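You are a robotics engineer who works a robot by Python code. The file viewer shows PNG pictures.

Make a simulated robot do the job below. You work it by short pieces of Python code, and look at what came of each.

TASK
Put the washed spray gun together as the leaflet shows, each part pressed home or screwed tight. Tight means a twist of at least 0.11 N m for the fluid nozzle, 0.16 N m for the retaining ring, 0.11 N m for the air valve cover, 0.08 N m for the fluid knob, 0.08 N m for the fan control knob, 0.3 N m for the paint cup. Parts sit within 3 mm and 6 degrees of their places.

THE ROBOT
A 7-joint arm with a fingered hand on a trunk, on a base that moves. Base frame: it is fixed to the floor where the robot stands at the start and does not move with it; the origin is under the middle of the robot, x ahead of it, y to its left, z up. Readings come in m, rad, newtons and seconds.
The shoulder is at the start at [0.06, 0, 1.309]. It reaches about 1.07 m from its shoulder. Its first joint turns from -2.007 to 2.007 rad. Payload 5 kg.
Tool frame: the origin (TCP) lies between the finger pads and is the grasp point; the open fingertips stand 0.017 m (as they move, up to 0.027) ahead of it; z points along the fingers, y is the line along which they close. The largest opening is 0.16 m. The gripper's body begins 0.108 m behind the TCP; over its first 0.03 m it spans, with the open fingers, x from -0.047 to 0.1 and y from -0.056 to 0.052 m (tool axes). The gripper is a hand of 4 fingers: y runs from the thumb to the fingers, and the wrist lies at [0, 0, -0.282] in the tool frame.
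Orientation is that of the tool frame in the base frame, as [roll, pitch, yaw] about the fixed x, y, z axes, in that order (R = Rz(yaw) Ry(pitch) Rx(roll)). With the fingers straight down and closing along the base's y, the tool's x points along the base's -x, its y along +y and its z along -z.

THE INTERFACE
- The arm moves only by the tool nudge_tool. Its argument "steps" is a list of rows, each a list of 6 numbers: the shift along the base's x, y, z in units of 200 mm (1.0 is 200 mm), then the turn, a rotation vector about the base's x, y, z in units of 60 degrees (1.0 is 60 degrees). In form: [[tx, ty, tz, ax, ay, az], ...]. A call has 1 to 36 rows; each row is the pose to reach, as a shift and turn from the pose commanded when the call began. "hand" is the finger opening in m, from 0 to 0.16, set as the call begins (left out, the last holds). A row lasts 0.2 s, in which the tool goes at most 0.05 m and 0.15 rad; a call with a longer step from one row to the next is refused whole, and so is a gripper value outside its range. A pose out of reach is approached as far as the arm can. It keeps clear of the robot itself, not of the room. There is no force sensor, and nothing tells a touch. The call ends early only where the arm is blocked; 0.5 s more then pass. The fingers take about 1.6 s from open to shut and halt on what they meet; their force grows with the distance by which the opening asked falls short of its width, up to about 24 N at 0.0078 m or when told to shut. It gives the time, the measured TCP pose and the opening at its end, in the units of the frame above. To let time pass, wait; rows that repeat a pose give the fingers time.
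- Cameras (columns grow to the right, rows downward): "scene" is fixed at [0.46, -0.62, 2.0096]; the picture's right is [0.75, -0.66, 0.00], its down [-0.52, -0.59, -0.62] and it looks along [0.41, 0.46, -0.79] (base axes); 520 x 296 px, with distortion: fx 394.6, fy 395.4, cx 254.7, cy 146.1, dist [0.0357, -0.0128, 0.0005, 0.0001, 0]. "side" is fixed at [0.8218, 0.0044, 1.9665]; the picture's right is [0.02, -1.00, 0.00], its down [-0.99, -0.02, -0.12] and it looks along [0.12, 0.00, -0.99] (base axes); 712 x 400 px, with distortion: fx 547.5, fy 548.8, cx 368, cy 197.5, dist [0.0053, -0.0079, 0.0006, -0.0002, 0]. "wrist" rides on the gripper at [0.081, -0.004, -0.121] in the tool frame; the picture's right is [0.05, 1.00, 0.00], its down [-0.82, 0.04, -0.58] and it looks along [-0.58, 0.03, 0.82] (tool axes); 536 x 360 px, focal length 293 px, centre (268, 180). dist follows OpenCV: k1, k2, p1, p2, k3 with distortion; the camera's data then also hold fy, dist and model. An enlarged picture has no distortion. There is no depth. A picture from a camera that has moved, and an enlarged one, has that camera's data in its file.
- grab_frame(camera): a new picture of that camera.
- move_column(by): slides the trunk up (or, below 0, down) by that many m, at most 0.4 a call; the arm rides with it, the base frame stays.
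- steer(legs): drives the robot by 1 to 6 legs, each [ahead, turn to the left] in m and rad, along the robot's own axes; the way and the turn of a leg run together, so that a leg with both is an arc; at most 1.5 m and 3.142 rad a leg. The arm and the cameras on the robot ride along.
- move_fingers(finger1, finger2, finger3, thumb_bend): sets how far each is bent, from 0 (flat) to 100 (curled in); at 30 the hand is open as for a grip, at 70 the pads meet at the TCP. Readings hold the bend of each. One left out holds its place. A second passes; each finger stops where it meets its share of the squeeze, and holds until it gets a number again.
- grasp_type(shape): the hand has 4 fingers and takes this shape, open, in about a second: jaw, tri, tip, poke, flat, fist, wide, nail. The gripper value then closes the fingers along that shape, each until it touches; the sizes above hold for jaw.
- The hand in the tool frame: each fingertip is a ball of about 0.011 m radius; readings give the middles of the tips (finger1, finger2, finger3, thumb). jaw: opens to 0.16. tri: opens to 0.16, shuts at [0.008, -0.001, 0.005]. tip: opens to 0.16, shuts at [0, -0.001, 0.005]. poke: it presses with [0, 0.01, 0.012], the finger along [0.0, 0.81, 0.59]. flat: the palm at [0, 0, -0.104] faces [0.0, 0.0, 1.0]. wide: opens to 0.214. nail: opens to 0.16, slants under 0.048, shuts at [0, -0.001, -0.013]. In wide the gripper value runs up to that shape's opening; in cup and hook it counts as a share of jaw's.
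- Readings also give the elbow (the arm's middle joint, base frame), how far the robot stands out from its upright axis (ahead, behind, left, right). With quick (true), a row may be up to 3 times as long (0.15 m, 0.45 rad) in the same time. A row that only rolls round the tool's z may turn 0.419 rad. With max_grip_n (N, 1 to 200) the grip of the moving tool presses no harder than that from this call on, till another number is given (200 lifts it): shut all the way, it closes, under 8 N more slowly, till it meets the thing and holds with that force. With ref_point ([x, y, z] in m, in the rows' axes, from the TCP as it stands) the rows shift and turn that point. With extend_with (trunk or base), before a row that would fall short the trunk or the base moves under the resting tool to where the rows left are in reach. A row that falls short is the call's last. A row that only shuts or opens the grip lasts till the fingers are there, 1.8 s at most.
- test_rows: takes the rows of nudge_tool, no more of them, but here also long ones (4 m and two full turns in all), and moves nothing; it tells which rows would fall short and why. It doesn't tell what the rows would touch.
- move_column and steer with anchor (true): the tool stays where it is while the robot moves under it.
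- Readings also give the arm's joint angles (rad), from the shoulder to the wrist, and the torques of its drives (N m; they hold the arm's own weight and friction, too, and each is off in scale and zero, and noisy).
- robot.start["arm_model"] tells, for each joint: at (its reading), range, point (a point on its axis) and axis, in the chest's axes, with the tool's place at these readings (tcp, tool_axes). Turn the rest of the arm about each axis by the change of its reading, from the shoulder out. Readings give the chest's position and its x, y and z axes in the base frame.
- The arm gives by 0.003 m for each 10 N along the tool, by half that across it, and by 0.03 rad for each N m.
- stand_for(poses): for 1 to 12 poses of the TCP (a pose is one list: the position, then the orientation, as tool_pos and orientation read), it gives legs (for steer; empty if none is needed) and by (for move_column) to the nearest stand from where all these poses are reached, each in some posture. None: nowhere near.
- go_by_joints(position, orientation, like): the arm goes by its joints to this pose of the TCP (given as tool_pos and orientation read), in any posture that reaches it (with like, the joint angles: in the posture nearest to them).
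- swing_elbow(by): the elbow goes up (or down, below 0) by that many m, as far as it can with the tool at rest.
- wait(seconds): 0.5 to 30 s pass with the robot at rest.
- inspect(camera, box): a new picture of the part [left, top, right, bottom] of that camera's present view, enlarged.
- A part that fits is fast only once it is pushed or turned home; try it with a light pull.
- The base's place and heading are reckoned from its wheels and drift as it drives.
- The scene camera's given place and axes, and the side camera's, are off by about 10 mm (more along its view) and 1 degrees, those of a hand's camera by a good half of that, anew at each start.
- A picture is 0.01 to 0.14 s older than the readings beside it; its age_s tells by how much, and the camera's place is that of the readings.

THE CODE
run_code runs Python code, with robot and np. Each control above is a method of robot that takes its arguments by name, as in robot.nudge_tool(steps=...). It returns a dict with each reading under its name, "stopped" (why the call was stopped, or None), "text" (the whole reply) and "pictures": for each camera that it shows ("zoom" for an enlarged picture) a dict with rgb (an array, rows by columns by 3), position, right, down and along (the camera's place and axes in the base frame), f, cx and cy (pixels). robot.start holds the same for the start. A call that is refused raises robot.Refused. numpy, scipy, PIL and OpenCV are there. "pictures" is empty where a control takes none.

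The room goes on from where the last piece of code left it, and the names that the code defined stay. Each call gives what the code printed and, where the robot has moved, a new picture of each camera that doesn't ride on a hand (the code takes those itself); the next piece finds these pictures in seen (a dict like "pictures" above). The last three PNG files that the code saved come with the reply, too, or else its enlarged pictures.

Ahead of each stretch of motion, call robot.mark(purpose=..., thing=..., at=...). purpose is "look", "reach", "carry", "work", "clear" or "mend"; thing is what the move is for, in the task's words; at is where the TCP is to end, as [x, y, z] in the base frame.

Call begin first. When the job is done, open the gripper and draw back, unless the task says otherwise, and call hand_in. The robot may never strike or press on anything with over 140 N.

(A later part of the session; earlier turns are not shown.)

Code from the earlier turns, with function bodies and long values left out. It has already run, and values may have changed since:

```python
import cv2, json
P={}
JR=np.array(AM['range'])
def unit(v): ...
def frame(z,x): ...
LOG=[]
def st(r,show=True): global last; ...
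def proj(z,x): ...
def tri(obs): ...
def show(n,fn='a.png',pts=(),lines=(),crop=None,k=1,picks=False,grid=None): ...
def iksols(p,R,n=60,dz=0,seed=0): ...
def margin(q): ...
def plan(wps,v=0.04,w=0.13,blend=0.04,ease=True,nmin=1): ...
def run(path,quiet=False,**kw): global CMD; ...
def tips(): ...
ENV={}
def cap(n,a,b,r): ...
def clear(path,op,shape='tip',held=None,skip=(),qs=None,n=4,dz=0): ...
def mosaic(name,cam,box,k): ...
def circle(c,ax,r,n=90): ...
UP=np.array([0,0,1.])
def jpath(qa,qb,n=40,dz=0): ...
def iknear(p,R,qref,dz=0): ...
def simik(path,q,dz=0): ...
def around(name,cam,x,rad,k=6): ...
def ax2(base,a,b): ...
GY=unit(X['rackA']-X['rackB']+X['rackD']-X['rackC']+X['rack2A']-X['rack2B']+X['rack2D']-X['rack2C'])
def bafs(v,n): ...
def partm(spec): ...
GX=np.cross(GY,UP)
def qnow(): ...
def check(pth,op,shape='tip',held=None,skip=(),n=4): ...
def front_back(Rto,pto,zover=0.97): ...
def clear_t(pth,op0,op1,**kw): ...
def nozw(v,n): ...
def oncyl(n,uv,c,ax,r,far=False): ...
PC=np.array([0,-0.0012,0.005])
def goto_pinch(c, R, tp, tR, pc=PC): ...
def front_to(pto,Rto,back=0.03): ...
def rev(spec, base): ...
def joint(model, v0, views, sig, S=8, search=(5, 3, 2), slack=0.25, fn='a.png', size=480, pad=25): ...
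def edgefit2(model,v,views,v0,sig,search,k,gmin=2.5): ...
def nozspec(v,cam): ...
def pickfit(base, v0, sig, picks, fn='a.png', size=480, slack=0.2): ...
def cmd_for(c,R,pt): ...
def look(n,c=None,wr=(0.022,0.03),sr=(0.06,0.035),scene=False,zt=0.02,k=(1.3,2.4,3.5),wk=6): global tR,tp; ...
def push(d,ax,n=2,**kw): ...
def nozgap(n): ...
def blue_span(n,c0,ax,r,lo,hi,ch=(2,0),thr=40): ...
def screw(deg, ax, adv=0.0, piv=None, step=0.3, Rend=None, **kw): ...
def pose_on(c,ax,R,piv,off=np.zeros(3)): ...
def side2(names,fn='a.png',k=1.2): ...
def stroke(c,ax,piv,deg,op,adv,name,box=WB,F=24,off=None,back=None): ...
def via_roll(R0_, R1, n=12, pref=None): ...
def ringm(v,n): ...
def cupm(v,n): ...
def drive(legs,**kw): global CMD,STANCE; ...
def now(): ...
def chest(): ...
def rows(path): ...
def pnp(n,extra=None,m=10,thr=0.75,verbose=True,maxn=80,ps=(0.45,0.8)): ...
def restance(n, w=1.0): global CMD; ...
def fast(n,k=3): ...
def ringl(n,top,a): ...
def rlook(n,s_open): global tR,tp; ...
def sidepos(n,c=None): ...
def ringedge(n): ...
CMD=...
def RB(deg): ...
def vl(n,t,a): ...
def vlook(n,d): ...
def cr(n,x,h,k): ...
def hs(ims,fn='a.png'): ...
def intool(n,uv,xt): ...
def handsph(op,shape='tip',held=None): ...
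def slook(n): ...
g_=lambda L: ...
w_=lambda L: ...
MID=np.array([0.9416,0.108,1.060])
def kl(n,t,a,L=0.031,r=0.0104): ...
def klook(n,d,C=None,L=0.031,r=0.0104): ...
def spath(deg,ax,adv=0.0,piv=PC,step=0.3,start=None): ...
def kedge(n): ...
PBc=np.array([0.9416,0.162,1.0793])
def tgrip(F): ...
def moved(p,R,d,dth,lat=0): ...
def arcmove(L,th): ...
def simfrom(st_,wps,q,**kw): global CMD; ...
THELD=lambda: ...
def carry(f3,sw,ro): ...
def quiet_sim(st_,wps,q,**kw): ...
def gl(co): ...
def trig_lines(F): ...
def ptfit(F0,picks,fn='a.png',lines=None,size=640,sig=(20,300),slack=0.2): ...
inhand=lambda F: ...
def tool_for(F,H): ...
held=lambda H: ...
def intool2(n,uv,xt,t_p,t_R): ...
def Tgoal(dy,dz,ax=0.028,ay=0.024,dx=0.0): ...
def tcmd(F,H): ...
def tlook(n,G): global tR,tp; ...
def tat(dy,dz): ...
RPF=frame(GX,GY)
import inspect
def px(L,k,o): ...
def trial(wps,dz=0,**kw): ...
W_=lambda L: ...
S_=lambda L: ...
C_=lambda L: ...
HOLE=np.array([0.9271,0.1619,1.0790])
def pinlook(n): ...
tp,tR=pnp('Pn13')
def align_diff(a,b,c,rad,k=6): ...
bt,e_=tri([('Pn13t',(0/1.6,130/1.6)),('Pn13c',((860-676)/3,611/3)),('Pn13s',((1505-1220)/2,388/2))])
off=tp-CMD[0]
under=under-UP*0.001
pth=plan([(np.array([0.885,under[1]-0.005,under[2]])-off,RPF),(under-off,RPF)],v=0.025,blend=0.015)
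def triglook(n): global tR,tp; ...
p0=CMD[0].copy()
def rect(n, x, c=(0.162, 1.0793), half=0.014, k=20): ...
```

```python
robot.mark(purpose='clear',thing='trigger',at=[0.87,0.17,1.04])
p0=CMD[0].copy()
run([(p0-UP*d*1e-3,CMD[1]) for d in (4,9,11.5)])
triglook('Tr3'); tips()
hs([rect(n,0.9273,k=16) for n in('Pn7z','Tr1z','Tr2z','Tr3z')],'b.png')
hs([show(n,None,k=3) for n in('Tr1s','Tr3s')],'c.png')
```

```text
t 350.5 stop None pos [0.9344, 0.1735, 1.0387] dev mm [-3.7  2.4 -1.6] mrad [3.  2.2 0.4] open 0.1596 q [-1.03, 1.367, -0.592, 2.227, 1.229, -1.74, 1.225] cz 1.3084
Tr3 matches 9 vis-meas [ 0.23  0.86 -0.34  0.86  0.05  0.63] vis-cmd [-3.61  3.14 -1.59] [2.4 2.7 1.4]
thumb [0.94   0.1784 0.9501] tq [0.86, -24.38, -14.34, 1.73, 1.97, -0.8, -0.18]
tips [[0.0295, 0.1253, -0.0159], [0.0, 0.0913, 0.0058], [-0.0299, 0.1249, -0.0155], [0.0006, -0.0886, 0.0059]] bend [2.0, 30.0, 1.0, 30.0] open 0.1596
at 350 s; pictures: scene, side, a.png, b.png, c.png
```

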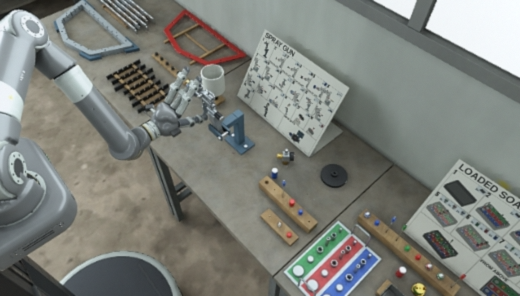

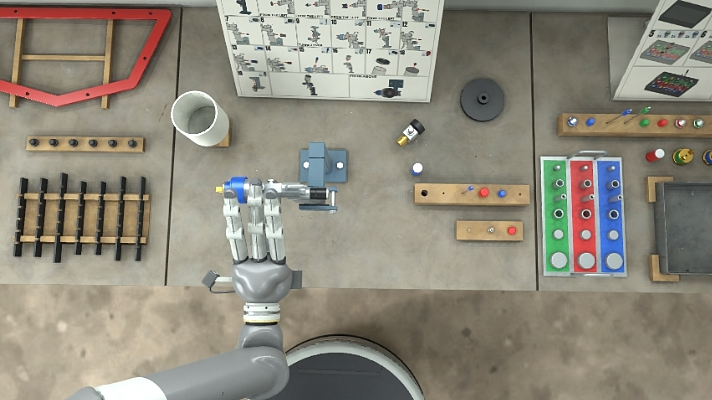

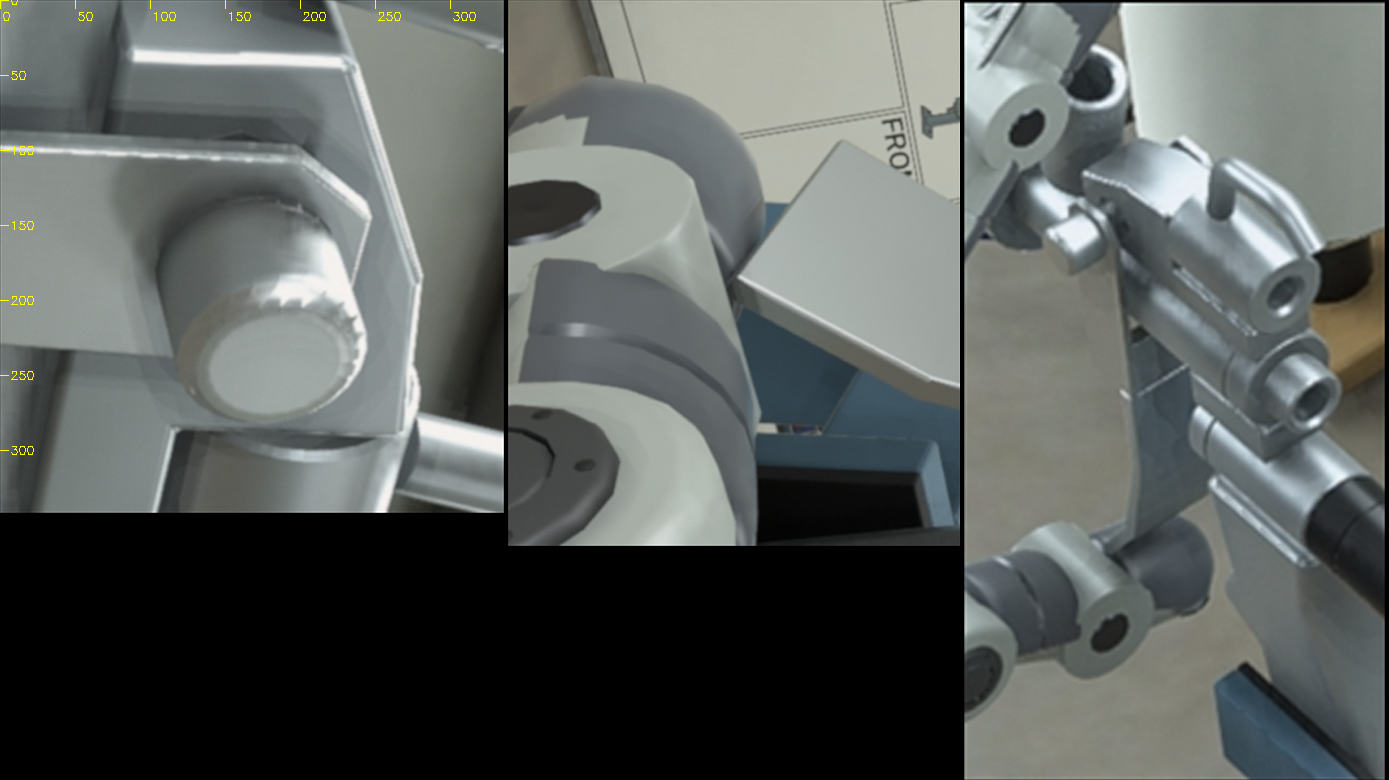

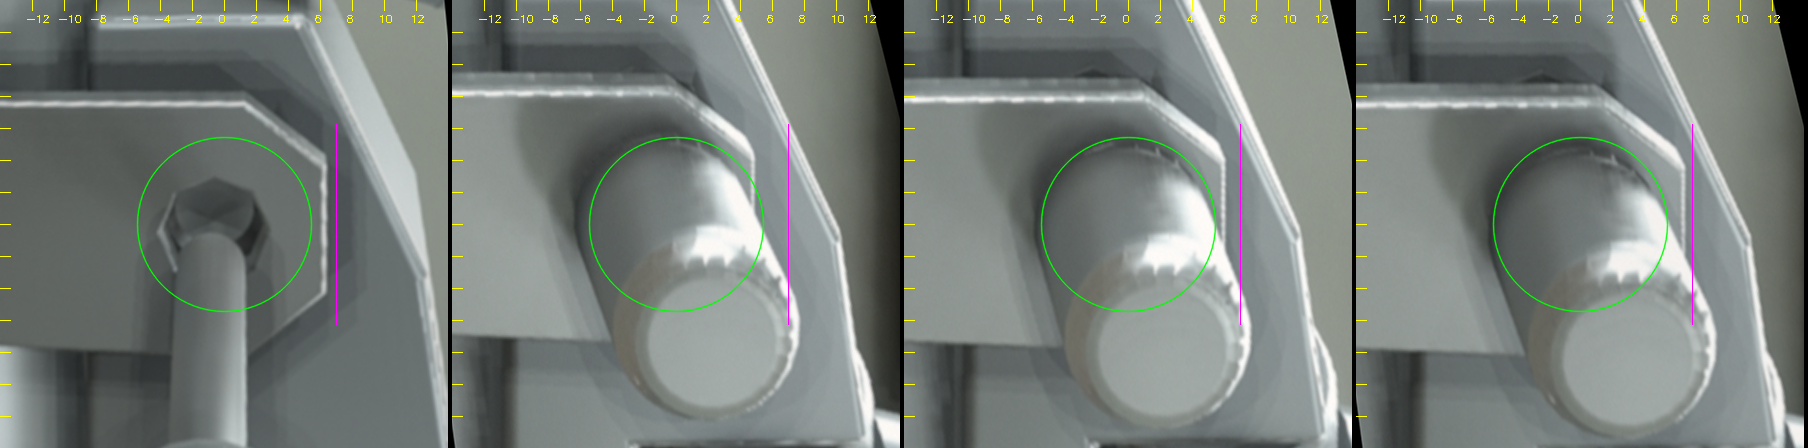

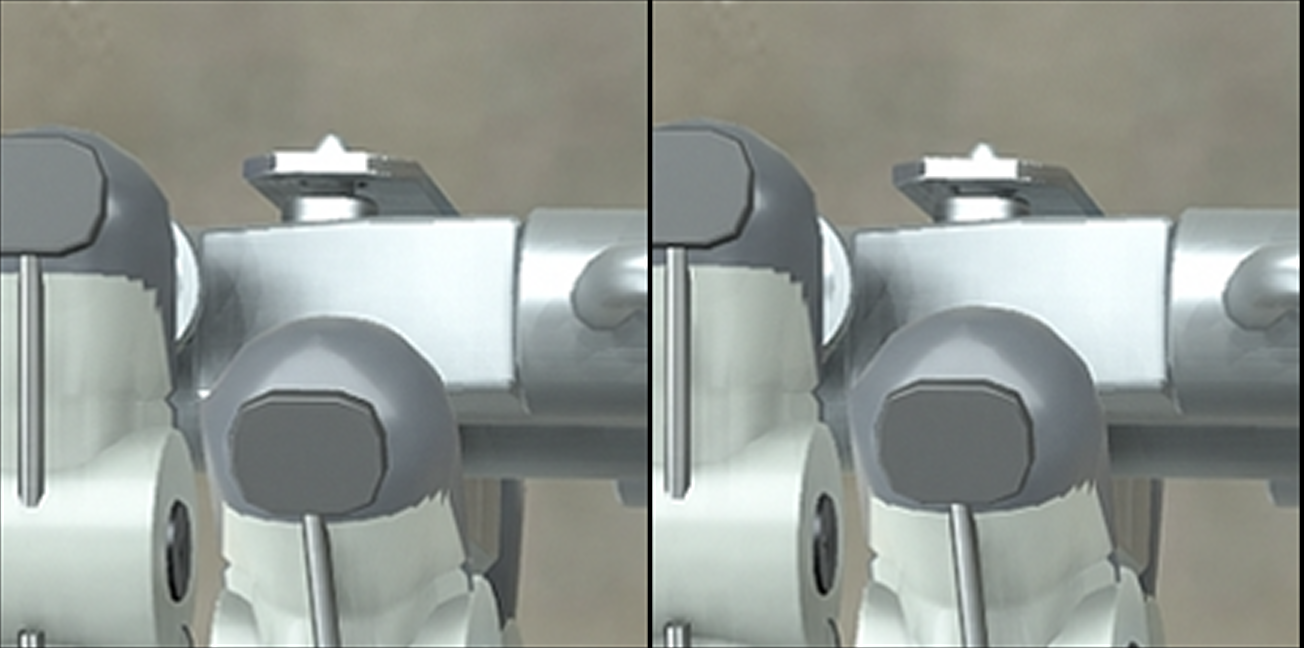

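```python
p0=CMD[0].copy()
pth=plan([(p0-UP*0.014,CMD[1]),(p0-UP*0.014-GX*0.055,CMD[1])],v=0.022,blend=0.006); check(pth,0.16,'tip')
run(pth)
triglook('Tr4'); tips()
hs([rect(n,0.9273,k=16) for n in('Pn7z','Pn13z','Tr3z','Tr4z')],'b.png')
hs([align_diff('T11s','Tr4s',PBc+[0,-0.005,-0.02],(70,95),4.5),align_diff('Pn13s','Tr4s',PBc+[0,-0.005,-0.02],(70,95),4.5),align_diff('T11c','Tr4c',PBc+[0,0,-0.05],(55,105),4.)],'c.png')
```

```text
5 every row is in reach ik 0.0 minmargin [0.86 1.28 1.98 0.26 1.48 1.03 1.67] qend [-1.1   1.42 -0.53  2.31  1.38 -1.84  1.33]
   [('cupport', 'f2', 1, 6), ('fanb', 'f2', 1, 15), ('trig_in2', 'thumb', 0, 16), ('hook', 'f3', 0, 19)]
t 351.9 stop None pos [0.881, 0.1729, 1.0247] dev mm [-2.1  2.  -1.6] mrad [ 3.  -0.8  1.4] open 0.1592 q [-1.101, 1.421, -0.524, 2.311, 1.395, -1.841, 1.33] cz 1.3081
Tr4 matches 16 vis-meas [-0.23  0.7  -0.16  0.28  0.16  0.48] vis-cmd [-2.44  1.92 -1.47] [ 1.2 -0.6  1.6]
thumb [0.8844 0.176  0.9314] tq [0.34, -20.02, -10.17, 4.24, 1.4, -0.54, -0.07]
tips [[0.0295, 0.1253, -0.0159], [0.0, 0.0913, 0.0058], [-0.0299, 0.1249, -0.0155], [-0.0001, -0.0934, 0.0038]] bend [2.0, 30.0, 1.0, 30.0] open 0.1592
at 352 s; pictures: scene, side, a.png, b.png, c.png
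```

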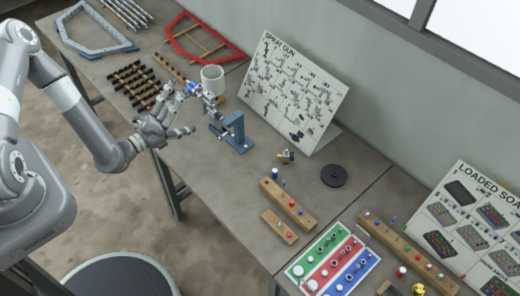

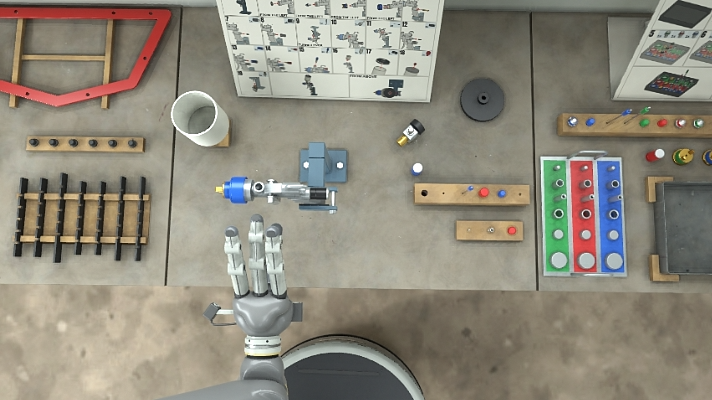

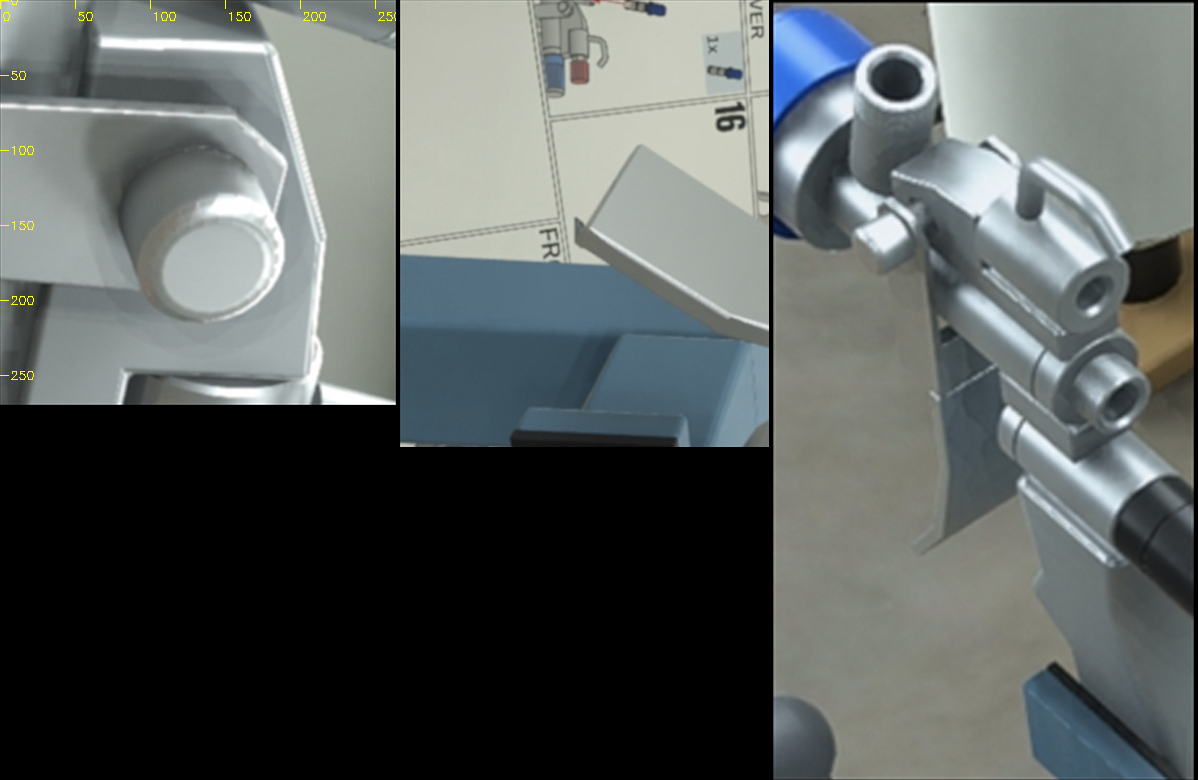

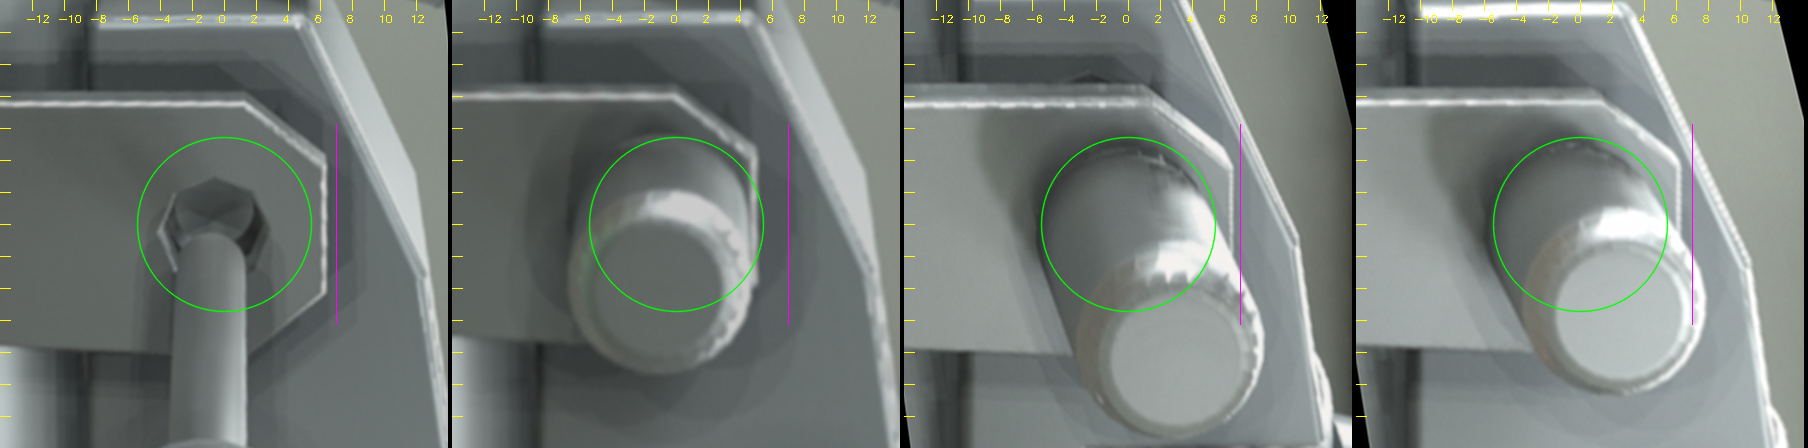

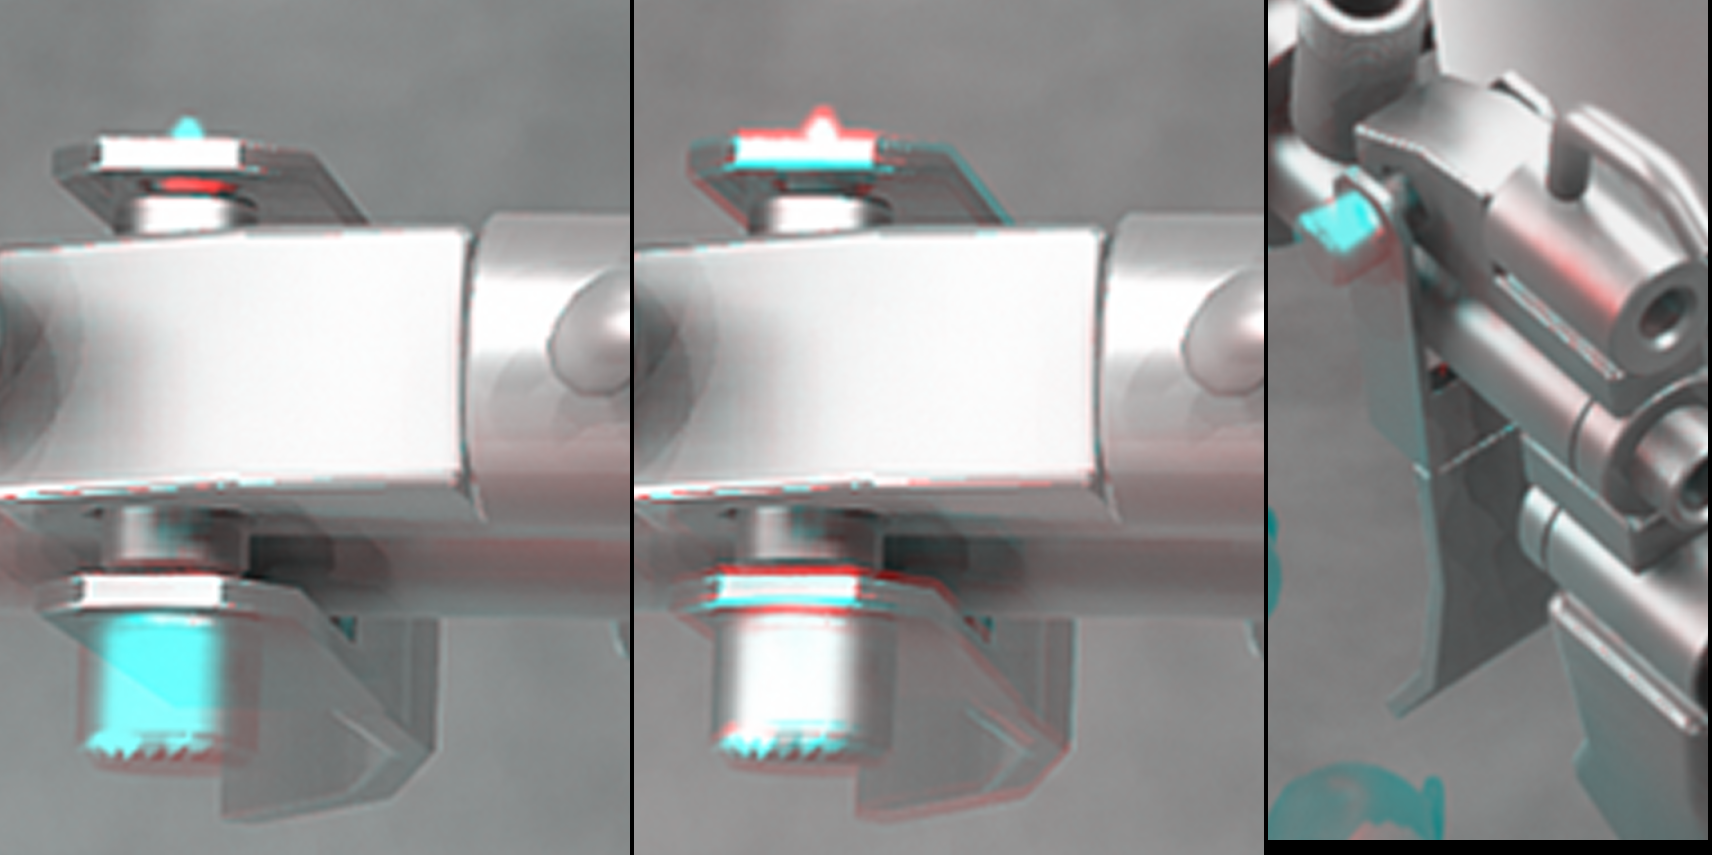

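```python
xt=0.9273-0.0092
hs([rect(n,x,k=22,half=0.010) for n,x in(('Pn13z',xt+0.0007),('Tr1z',xt+0.0007),('Tr3z',xt),('Tr4z',xt))],'a.png')
hs([rect(n,0.9273+d,k=22,half=0.010) for n,d in(('Pn7z',0),('Tr1z',0.0006),('Tr3z',0),('Tr4z',0))],'b.png')
c=PBc-GX*0.02
ims=[]
for n in('Pn13c','Tr1c','Tr3c','Tr4c'):
    uv=proj(n,c); ims.append(show(n,None,crop=(uv[0]-20,uv[1]-20,uv[0]+20,uv[1]+20),k=11,lines=[circle(HOLE*[0,1,1]+[xt+0.0015,0,0],GX,0.00545,60),circle(HOLE,GX,0.00545,60)]))
hs(ims,'c.png')
```

```text
at 352 s; pictures: a.png, b.png, c.png
```

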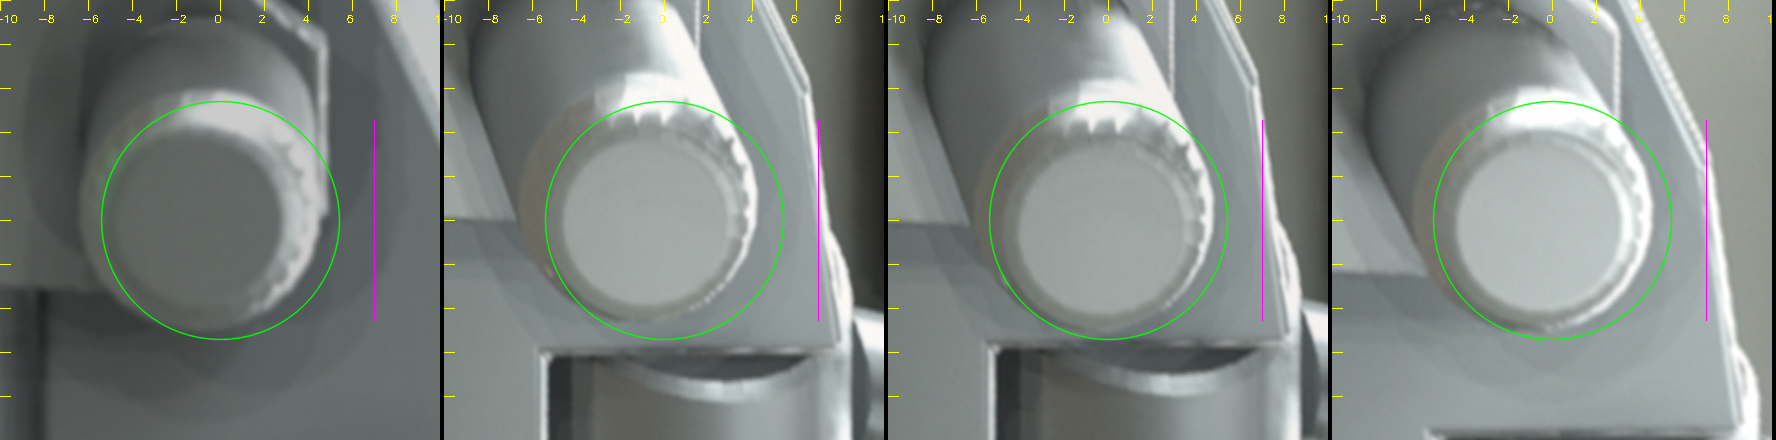

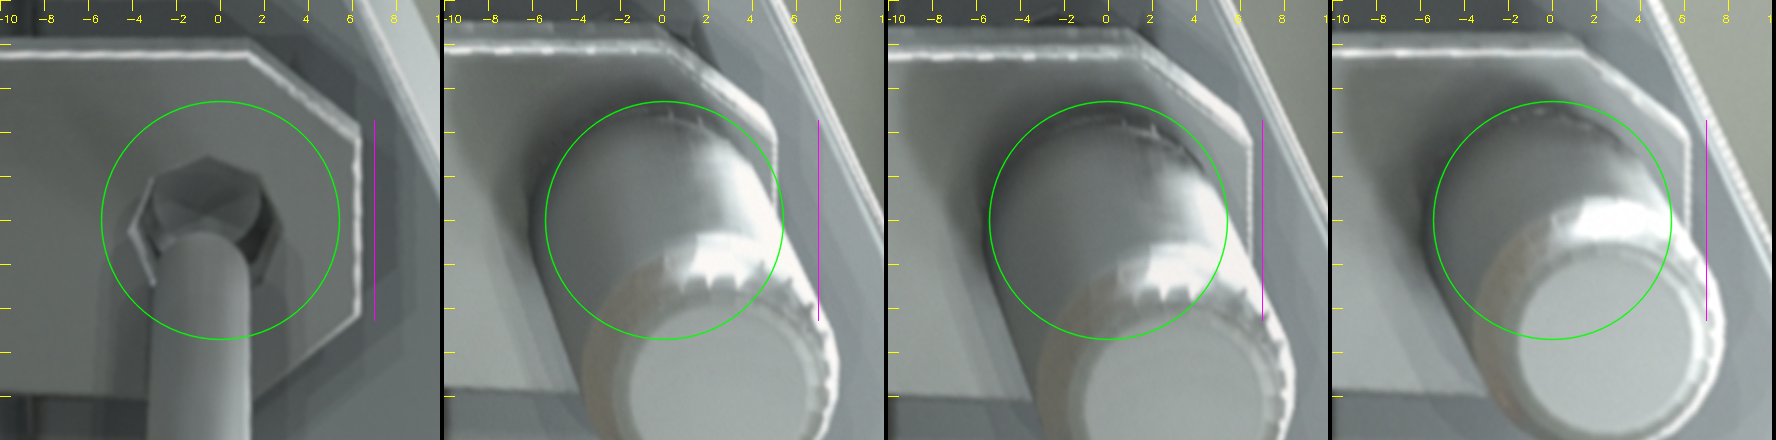

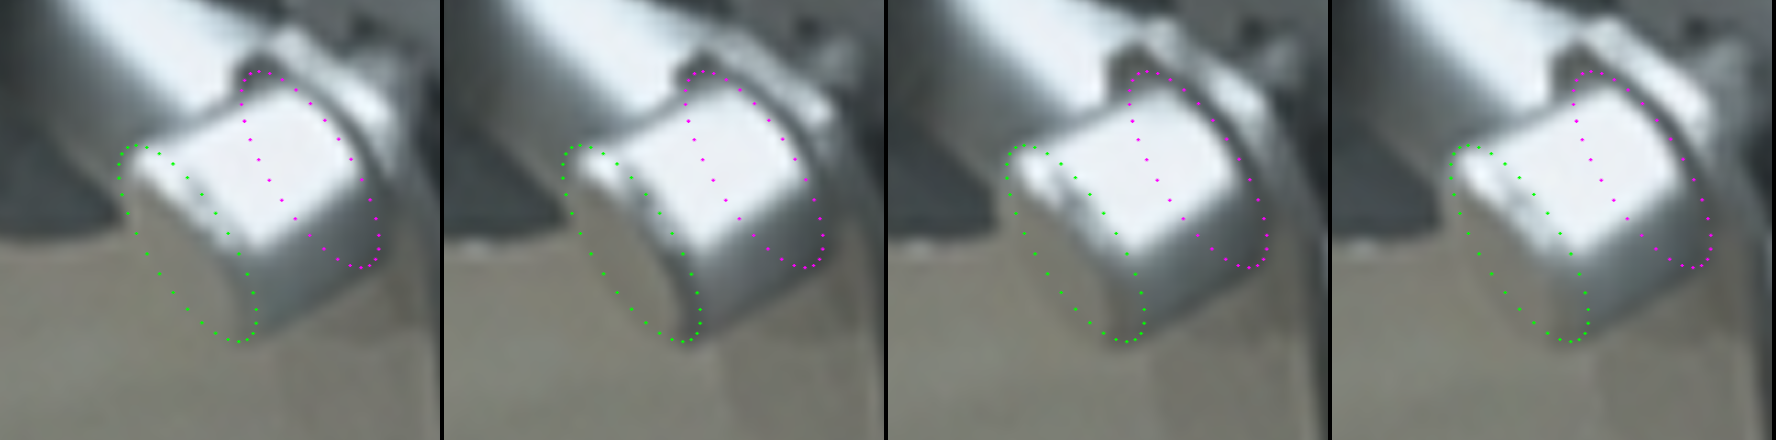

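```python
cap('pin_in',[0.9185,0.1619,1.079],[0.927,0.1619,1.079],0.0058)
xn=np.array([0.9711,-0.1939,0.9416])
around('nd_s','side',xn-UP*0.05,(0.035,0.03)); around('nd_c','scene',xn-UP*0.055,(0.035,0.06))
hs([show('nd_s',None,k=4,grid=20),show('nd_c',None,k=4,grid=20)],'a.png')
mosaic('leaf_s','side',[300,10,440,80],6); show('leaf_s','b.png',k=1.8)
print(ENV['needle'],ENV['fan'])
```

```text
('v', array([ 0.9697, -0.1942]), 0.005, np.float64(0.6999774180346218), np.float64(0.9421751224084592)) ('v', array([ 0.9727, -0.2351]), 0.0095, np.float64(0.6999774180346218), np.float64(0.8598631715403847))
at 352 s; pictures: a.png, b.png
```

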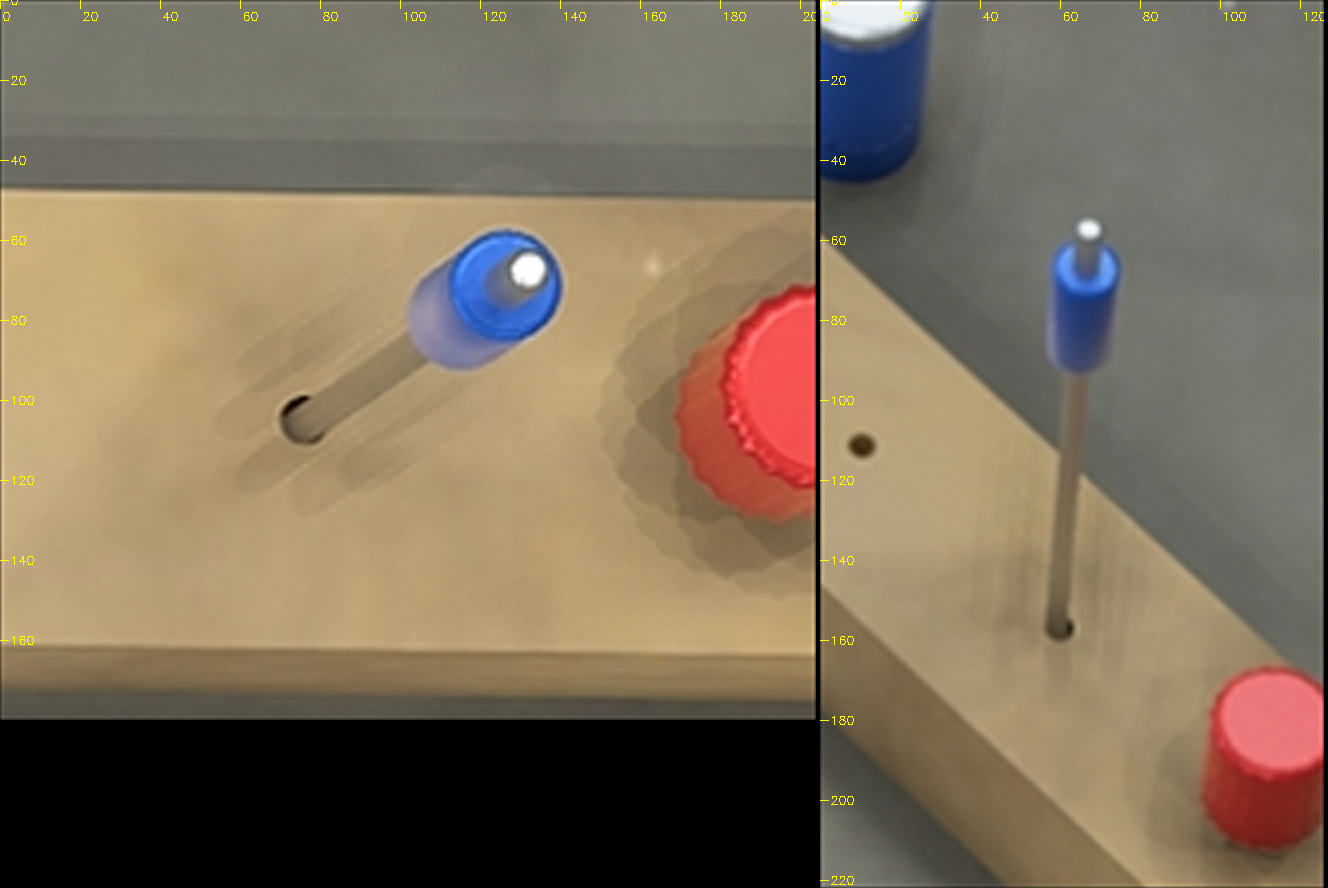

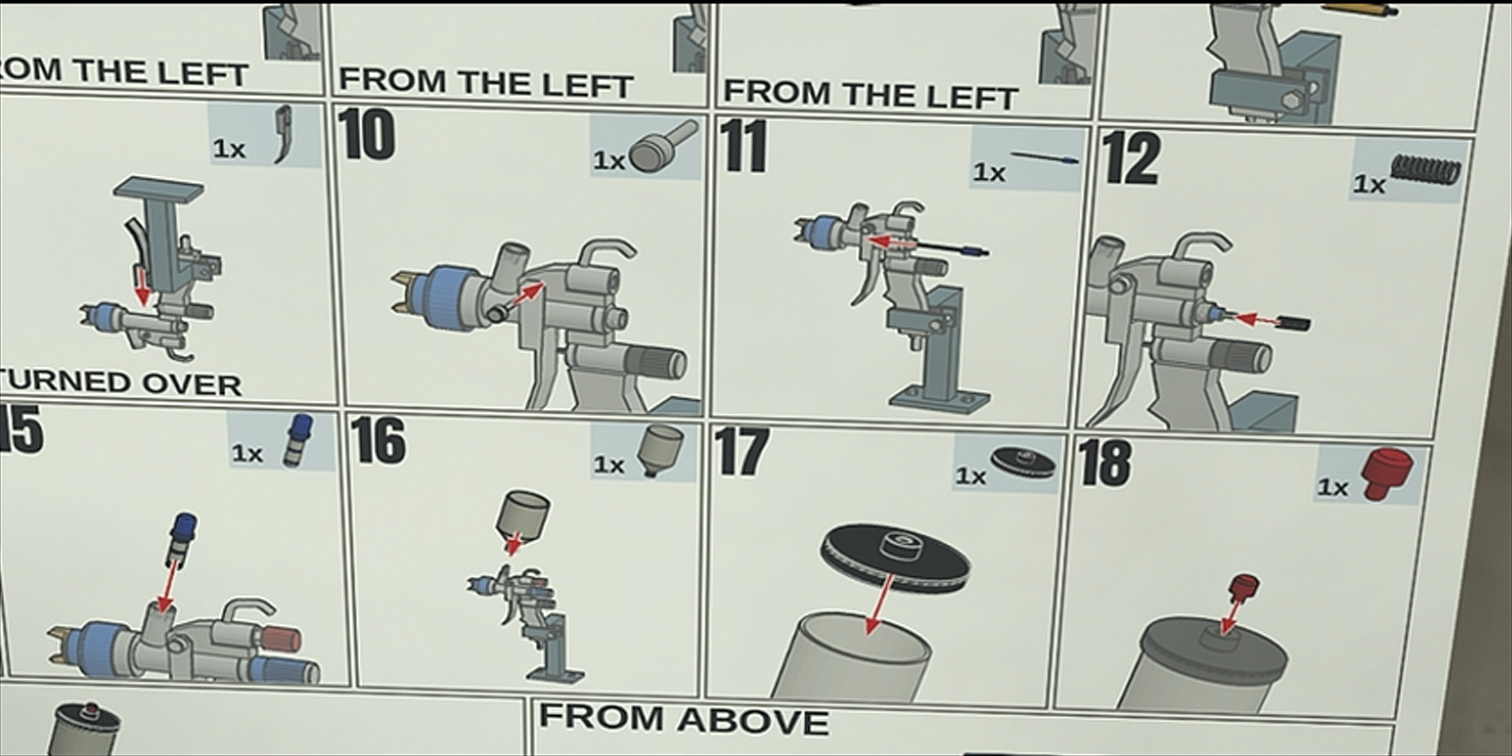

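```python
S_=lambda L:px(L,4,(0,0)); C_=lambda L:px([(u-820,v) for u,v in L],4,(0,0))
# origin = stem top; axis UP ; s = distance down. v5 sleeve r, v6 sleeve top, v7 sleeve bottom, v8 stem r, v9 shaft r
picks={'nd_s':(1,[(('p',0),S_([(528,270)])),(lambda v:('a',v[6],v[5]),S_([(450,287),(562,285),(506,230),(506,342)])),
                  (lambda v:('a',v[7],v[5],'near'),S_([(408,315),(425,354),(462,369)])),
                  (lambda v:('s',45,105,v[9]),S_([(405,334),(427,364),(310,398),(326,433)])),(lambda v:('s',0,v[6],v[8]),S_([(505,262),(528,297)]))]),
       'nd_c':(1,[(('p',0),C_([(1089,229)])),(lambda v:('a',v[6],v[5]),C_([(1053,267),(1120,270),(1086,295)])),
                  (lambda v:('a',v[7],v[5],'near'),C_([(1078,375),(1052,362),(1105,365)])),
                  (lambda v:('s',45,105,v[9]),C_([(1063,395),(1087,395),(1047,615),(1071,615)])),(lambda v:('s',0,v[6],v[8]),C_([(1075,250),(1101,250)]))])}
v=pickfit(UP,np.r_[xn*1000,0,0,4,10,30,1.7,1.5],np.array([5,5,5,50,50,1,5,10,1,1]),picks)
xn=v[:3]/1000; nax=ax2(UP,v[3],v[4]); print(nax)
print(tri([('nd_s',S_([(303,420)])[0]),('nd_c',C_([(1060,628)])[0])]))
```

```text
fit [ 971.01 -194.05  941.61  -19.49   10.2     4.43    9.66   29.83    1.67    1.6 ] sd [0.24 0.2  0.83 2.42 2.86 0.1  0.77 0.79 0.13 0.1 ] slack [-0.    0.01  0.01 -0.01] 
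 res [-0.2 -0.1  0.3 -0.1  0.1  0.3 -0.1 -0.2 -0.4 -0.4  0.   0.2 -0.  -0.2 -0.1  0.  -0.  -0.1  0.2 -0.3  0.2  0.2 -0.   0.3  0.2  0.1 -0.2 -0.1 -0.2]
[-0.0195  0.0102  0.9998]
(array([ 0.9736, -0.195 ,  0.8339]), array([0.05, 0.1 ]))
at 352 s; pictures: a.png
```

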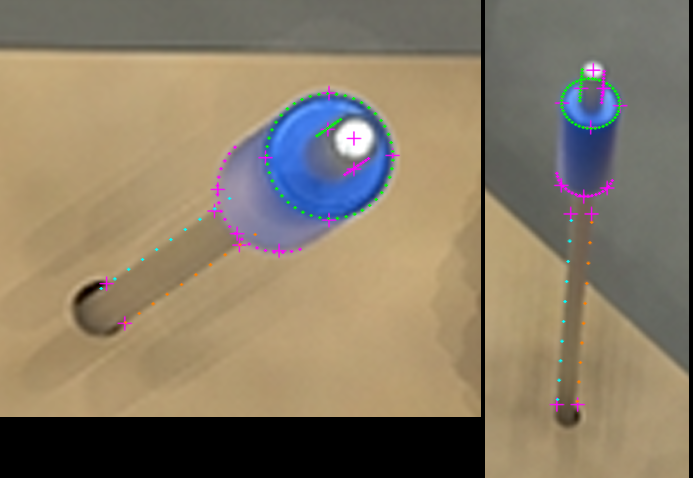

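```python
print([ (e['clock'],e['joint angles']) for e in LOG if 'joint angles' in e and 225<e['clock']<292][::4])
def sim(st_,wps,q,op=0.02,shape='tip',held=None,skip=(),dz=0,verbose=True,**kw):
    global CMD
    sv=CMD; CMD=list(st_)
    try: p=plan(wps,**kw)
    finally: CMD=sv
    qs,e=simik(p,q,dz); m=np.array([margin(a) for a in qs]).min(0); c=clear(p,op,shape,held,skip,qs,3,dz)
    if verbose: print(len(p),'ik',e.max().round(4),'m',m.round(2),'qend',qs[-1].round(2),c)
    return p,qs
hn=np.array([[0,-0.0012,0.005+z,0.0045 if z<0.018 else 0.002] for z in np.arange(0,0.13,0.008)])
for phi in (20,40,55,70):
    print('phi',phi)
    Rn=frame(-nax,[-np.sin(np.radians(phi)),np.cos(np.radians(phi)),0]); pn=xn-nax*0.014-Rn@PC
    f_,roll=via_roll(CMD[1],Rn)
    wps=[(np.array([0.868,0.12,1.04]),f_(0.08)),(np.array([0.865,-0.03,1.04]),f_(0.55)),(pn+nax*0.06,Rn),(pn+nax*0.03,Rn)]
    p1,q1=sim(CMD,wps,qnow(),op=0.06)
    g_,_=via_roll(Rn,RB(phi)); preN=MID-GY*0.14-RB(phi)@PC
    p2,q2=sim((pn,Rn),[(pn+nax*0.045,Rn),(pn+np.array([-0.005,0.02,0.085]),g_(0.2)),(preN+np.array([0,-0.04,-0.003]),g_(0.95)),(preN,RB(phi))],q1[-1],held=hn,skip=('needle','rack'))
    p3,q3=sim((preN,RB(phi)),[(MID-GY*0.018,RB(phi))],q2[-1])
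    for a in(-10,75): sim(p3[-1],[(p3[-1][0],RB(a))],q3[-1])
```

```text
[(227.1, [1.22, 0.974, 0.195, 1.976, -0.766, 0.298, -2.405]), (230.6, [1.196, 1.042, 0.168, 1.934, -0.777, 0.26, -2.382]), (238.5, [1.354, 1.293, 0.457, 1.775, 0.0, 1.714, -2.103]), (246.2, [0.737, 1.056, -0.052, 1.602, -0.049, 0.562, -1.108]), (254.4, [1.546, 1.393, 0.637, 1.726, -0.182, 1.695, -2.665]), (261.8, [1.557, 1.401, 0.672, 1.737, -0.209, 1.665, -2.688]), (273.6, [1.874, 1.803, 1.094, 1.733, -0.744, 1.653, -1.653]), (284.8, [1.854, 1.756, 1.056, 1.742, -0.684, 1.63, -1.433])]
phi 20
15 ik 0.0001 m [0.88 1.2  1.21 0.02 1.54 1.01 0.77] qend [-0.21  1.51 -1.32  1.25 -1.22 -1.6   2.23] [('pin_in', 'f2', 0, 18), ('needle', 'thumb', 14, 27), ('hook', 'f1', 4, 29)]
15 ik 0.0442 m [1.21 1.06 1.25 0.46 1.34 0.3  0.  ] qend [ 0.75  1.61  0.52  0.67 -1.52 -2.42  3.  ] [('barrel', 'held', 14, 5), ('cover_in', 'held', 13, 13), ('table', 'held', 0, 17)]
5 ik 0.0001 m [1.22 1.14 2.09 0.73 1.3  0.52 0.03] qend [ 0.62  1.4   0.36  1.13 -1.56 -2.04  2.61] [('barrel', 'f2', 4, 6), ('cover_in', 'thumb', 4, 9), ('lowb', 'thumb', 4, 11)]
6 ik 0.0256 m [1.33 1.3  2.2  1.09 1.29 0.83 0.  ] qend [ 0.62  1.4   0.37  1.13 -1.57 -2.03  3.  ] [('barrel', 'f2', 0, 6), ('cover_in', 'thumb', 0, 10), ('lowb', 'thumb', 0, 12)]
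9 ik 0.0001 m [1.33 1.3  2.2  1.09 1.3  0.82 0.46] qend [ 0.62  1.4   0.36  1.13 -1.56 -2.04  1.65] [('cover_in', 'thumb', 8, -13), ('lowb', 'thumb', 8, -8), ('barrel', 'f2', 8, 5)]
phi 40
16 ik 0.0001 m [0.88 1.12 1.11 0.02 1.54 1.01 1.08] qend [-0.23  1.59 -1.44  1.25 -1.06 -1.7   1.92] [('pin_in', 'f2', 0, 18), ('hook', 'f1', 5, 20), ('needle', 'thumb', 15, 27)]
15 ik 0.0005 m [1.33 1.09 1.13 0.46 1.8  0.06 0.  ] qend [ 0.57  1.56  0.    0.68 -0.77 -2.76  2.89] [('barrel', 'held', 14, 5), ('cover_in', 'held', 13, 13), ('table', 'held', 0, 17)]
5 ik 0.0 m [1.43 1.19 2.32 0.74 2.11 0.14 0.21] qend [ 0.28  1.38 -0.24  1.13 -0.68 -2.58  2.49] [('cover_in', 'thumb', 4, 1), ('lowb', 'thumb', 4, 4), ('barrel', 'f2', 4, 5)]
9 ik 0.0262 m [1.37 1.32 2.27 1.09 1.39 0.29 0.  ] qend [ 0.58  1.39  0.29  1.13 -1.47 -2.08  3.  ] [('cover_in', 'thumb', 0, 2), ('lowb', 'thumb', 0, 5), ('barrel', 'f2', 0, 6)]
7 ik 0.0 m [1.68 1.31 2.25 1.09 2.2  0.17 0.56] qend [ 0.23  1.39 -0.32  1.13 -0.52 -2.69  1.96] [('cover_in', 'thumb', 6, -13), ('lowb', 'thumb', 6, -8), ('barrel', 'f2', 6, 5)]
phi 55
17 ik 0.0001 m [0.87 1.05 1.03 0.02 1.54 1.01 1.3 ] qend [-0.23  1.65 -1.52  1.25 -0.94 -1.79  1.69] [('hook', 'f1', 6, 14), ('pin_in', 'f2', 0, 18), ('needle', 'thumb', 16, 27)]
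15 ik 0.0001 m [1.35 1.04 1.05 0.47 1.92 0.01 0.23] qend [ 0.56  1.56 -0.05  0.68 -0.67 -2.82  2.66] [('barrel', 'held', 14, 5), ('cover_in', 'held', 13, 13), ('table', 'held', 0, 17)]
5 ik 0.0 m [1.45 1.19 2.26 0.74 2.21 0.08 0.42] qend [ 0.24  1.39 -0.3   1.13 -0.56 -2.66  2.28] [('cover_in', 'thumb', 4, -6), ('lowb', 'thumb', 4, -2), ('barrel', 'f2', 4, 5)]
11 ik 0.0262 m [1.37 1.32 2.27 1.09 1.39 0.21 0.  ] qend [ 0.58  1.39  0.29  1.13 -1.47 -2.09  3.  ] [('cover_in', 'thumb', 0, -4), ('lowb', 'thumb', 0, -1), ('barrel', 'f2', 0, 5)]
5 ik 0.0 m [1.71 1.31 2.22 1.09 2.31 0.14 0.76] qend [ 0.22  1.4  -0.34  1.13 -0.47 -2.73  1.99] [('cover_in', 'thumb', 4, -13), ('lowb', 'thumb', 4, -8), ('barrel', 'f2', 4, 5)]
phi 70
18 ik 0.0 m [0.87 0.99 0.95 0.02 1.54 0.96 1.52] qend [-0.24  1.72 -1.61  1.25 -0.81 -1.87  1.48] [('hook', 'f1', 7, 14), ('pin_in', 'f2', 0, 18), ('fanb', 'f1', 7, 27)]
15 ik 0.0004 m [1.35 0.97 0.96 0.47 2.05 0.   0.48] qend [ 0.55  1.56 -0.06  0.68 -0.65 -2.83  2.42] [('barrel', 'held', 14, 5), ('cover_in', 'held', 13, 13), ('table', 'held', 0, 17)]
5 ik 0.0 m [1.45 1.19 2.25 0.74 2.24 0.06 0.67] qend [ 0.23  1.39 -0.32  1.13 -0.53 -2.68  2.04] [('cover_in', 'thumb', 4, -12), ('lowb', 'thumb', 4, -7), ('barrel', 'f2', 4, 5)]
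13 ik 0.0262 m [1.37 1.31 2.26 1.09 1.39 0.19 0.  ] qend [ 0.58  1.39  0.29  1.13 -1.47 -2.09  3.  ] [('cover_in', 'thumb', 0, -10), ('lowb', 'thumb', 0, -6), ('barrel', 'f2', 0, 5)]
1 ik 0.0 m [1.73 1.31 2.24 1.09 2.36 0.16 1.03] qend [ 0.23  1.39 -0.33  1.13 -0.5  -2.7   1.97] [('cover_in', 'thumb', 0, -13), ('lowb', 'thumb', 0, -8), ('barrel', 'f2', 0, 5)]
at 352 s; pictures: none, as the robot has not moved
```

```python
print(JR.round(2))
am=robot.start['arm_model']
for j in am['joints'] if 'joints' in am else am: print(j)
for phi in(-40,0,40):
    s=iksols(MID-GY*0.031,RB(phi),n=80)
    print(phi,len(s))
    for q in s[:8]: print('  ',np.round(q,2) if not isinstance(q,tuple) else q)
```

```text
[[-1.95  1.95]
 [-0.31  2.71]
 [-2.57  2.57]
 [ 0.03  2.57]
 [-2.86  2.86]
 [-2.86  2.86]
 [-3.    3.  ]]
at
range
point
axis
slides
tcp
tool_axes
-40 45
   [ 1.02  1.9   1.41  1.1  -2.79 -1.77 -2.18]
   [ 0.74  1.47  0.58  1.1  -1.82 -1.94 -2.58]
   [ 0.39  1.38 -0.07  1.1   0.34  2.42 -1.19]
   [ 0.96  1.72  1.12  1.1  -0.41  1.76 -0.32]
   [ 0.99  1.8   1.25  1.1  -0.56  1.76 -0.23]
   [ 0.82  1.53  0.73  1.1  -0.06  1.87 -0.59]
   [ 0.24  1.41 -0.35  1.1  -0.42 -2.78 -2.23]
   [ 0.96  1.72  1.13  1.1  -0.42  1.76 -0.31]
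0 45
   [ 1.03  1.94  1.48  1.1  -2.86 -1.78 -2.83]
   [ 1.    1.81  1.27  1.1  -0.58  1.76 -0.92]
   [ 1.02  1.9   1.42  1.1  -0.76  1.77 -0.83]
   [ 0.22  1.42 -0.39  1.1  -0.31 -2.86 -2.85]
   [ 1.02  1.89  1.4   1.1  -0.73  1.77 -0.84]
   [ 0.62  1.41  0.34  1.1   0.2   2.08 -1.57]
   [ 0.85  1.55  0.8   1.1  -0.11  1.84 -1.24]
   [ 0.22  1.42 -0.39  1.1  -0.31 -2.86 -2.85]
40 54
   [ 1.    1.82  1.29  1.1  -0.61  1.76 -1.6 ]
   [ 1.02  1.9   1.42  1.1  -0.76  1.77 -1.53]
   [ 1.03  1.99  1.56  1.1  -0.92  1.8  -1.46]
   [ 0.3   1.39 -0.24  1.1   0.33  2.6  -2.76]
   [ 0.39  1.38 -0.08  1.1  -0.96 -2.42  2.4 ]
   [ 0.82  1.53  0.73  1.1  -2.   -1.87  2.34]
   [ 1.    1.8   1.26  1.1  -2.62 -1.76  2.6 ]
   [ 0.74  1.46  0.56  1.1   0.07  1.95 -2.11]
at 352 s; pictures: none, as the robot has not moved
```

```python
for k in('at','range','point','axis'): print(k,np.round(am[k],3).tolist())
print(am['tcp'],am['tool_axes'])
print([ (e['clock'],e['joint angles'],e.get('tool_pos')) for e in LOG if 'joint angles' in e and 195<e['clock']<315][::3])
```

```text
at [0.978, 0.58, 0.207, 2.052, -0.382, 0.616, -2.339]
range [[-1.955, 1.955], [-0.314, 2.705], [-2.566, 2.566], [0.035, 2.566], [-2.862, 2.862], [-2.862, 2.862], [-3.002, 3.002]]
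point [[0.06, 0.0, -0.1], [0.06, 0.0, 0.0], [0.096, -0.053, 0.097], [0.203, -0.198, 0.303], [0.278, -0.261, 0.214], [0.388, -0.338, -0.017], [0.388, -0.338, -0.087]]
axis [[0.0, -0.0, -1.0], [0.829, 0.559, 0.0], [0.306, -0.454, 0.837], [0.716, 0.689, 0.112], [0.415, -0.29, -0.862], [0.601, 0.623, -0.5], [0.0, -0.0, -1.0]]
[0.3885, -0.3383, -0.2986] [[-1.0, -0.0001, -0.0001], [-0.0001, 1.0, -0.0001], [0.0001, -0.0001, -1.0]]
[(195.9, [0.778, 0.894, -0.087, 1.943, 0.14, 0.37, -0.745], [0.9734, -0.1556, 0.8777]), (204.0, [1.496, 1.37, 0.559, 1.604, -0.239, 1.874, -2.548], [0.9448, 0.0183, 1.0303]), (208.0, [1.473, 1.395, 0.559, 1.73, -0.105, 1.728, -2.539], [0.9419, 0.0795, 1.029]), (212.5, [1.477, 1.396, 0.56, 1.726, -0.108, 1.731, -2.538], [0.9418, 0.0775, 1.0293]), (218.9, [1.169, 0.935, 0.14, 1.99, -0.539, 0.288, -2.096], [0.897, -0.2095, 0.8514]), (227.1, [1.22, 0.974, 0.195, 1.976, -0.766, 0.298, -2.405], [0.8977, -0.2095, 0.8407]), (229.7, [1.196, 1.042, 0.166, 1.934, -0.777, 0.258, -2.382], [0.8995, -0.2111, 0.8121]), (236.6, [1.365, 1.297, 0.454, 1.74, -0.035, 1.759, -2.108], [0.9435, 0.0765, 1.0318]), (239.0, [1.34, 1.281, 0.443, 1.782, 0.014, 1.717, -2.119], [0.9437, 0.0946, 1.0289]), (246.2, [0.737, 1.056, -0.052, 1.602, -0.049, 0.562, -1.108], [1.0732, -0.1751, 0.8509]), (253.0, [1.545, 1.393, 0.632, 1.669, -0.244, 1.773, -2.684], [0.9412, 0.0414, 1.03]), (257.7, [1.218, 1.227, 0.267, 1.751, 0.065, 1.859, -1.737], [0.9425, 0.0704, 1.0294]), (263.2, [1.557, 1.403, 0.67, 1.737, -0.209, 1.663, -2.688], [0.9423, 0.0706, 1.0314]), (273.6, [1.874, 1.803, 1.094, 1.733, -0.744, 1.653, -1.653], [0.9422, 0.0708, 1.0309]), (283.3, [1.854, 1.758, 1.061, 1.74, -0.686, 1.63, -1.438], [0.9432, 0.0732, 1.0314]), (289.6, [0.562, 1.307, -0.471, 1.735, -0.084, 2.754, 2.721], [0.9447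, 0.073, 1.0295]), (301.4, [-0.878, 1.159, -0.597, 1.578, 0.744, 0.621, 1.44], [0.9305, 0.3126, 0.8705]), (306.1, [-0.85, 1.178, -0.571, 1.571, 0.773, 0.583, 1.429], [0.9318, 0.3063, 0.8564])]
at 352 s; pictures: none, as the robot has not moved
```

```python
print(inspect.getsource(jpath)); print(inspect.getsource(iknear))
phi=55
Rn=frame(-nax,[-np.sin(np.radians(phi)),np.cos(np.radians(phi)),0]); pn=xn-nax*0.014-Rn@PC
above=pn+nax*0.07
S_=iksols(above,Rn,n=150); S_=S_[S_[:,5]>0]; S_=S_[np.argsort(S_[:,2])]
q0=qnow()
for q in S_[::5]:
    jp=jpath(q0,q); pts=np.array([p for p,R in jp]); d=unit(pts[-1]-pts[0]); dv=np.linalg.norm((pts-pts[0])-np.outer((pts-pts[0])@d,d),axis=1).max()
    qs=np.linspace(q0,q,len(jp))
    print(q.round(2),'dev',dv.round(3),'zmin',pts[:,2].min().round(3),'x',pts[:,0].min().round(2),pts[:,0].max().round(2),clear(jp,0.16,'tip',None,(),qs,2))
```

```text
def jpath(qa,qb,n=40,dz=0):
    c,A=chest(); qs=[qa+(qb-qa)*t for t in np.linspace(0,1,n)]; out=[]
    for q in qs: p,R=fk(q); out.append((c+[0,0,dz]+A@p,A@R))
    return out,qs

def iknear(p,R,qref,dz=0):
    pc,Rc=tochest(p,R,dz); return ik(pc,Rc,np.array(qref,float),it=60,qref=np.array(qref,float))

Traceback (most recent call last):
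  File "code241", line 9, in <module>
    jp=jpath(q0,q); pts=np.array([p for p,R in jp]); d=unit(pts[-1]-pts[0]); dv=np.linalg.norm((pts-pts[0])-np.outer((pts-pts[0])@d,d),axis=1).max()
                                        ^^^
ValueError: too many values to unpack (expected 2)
at 352 s; pictures: none, as the robot has not moved
```

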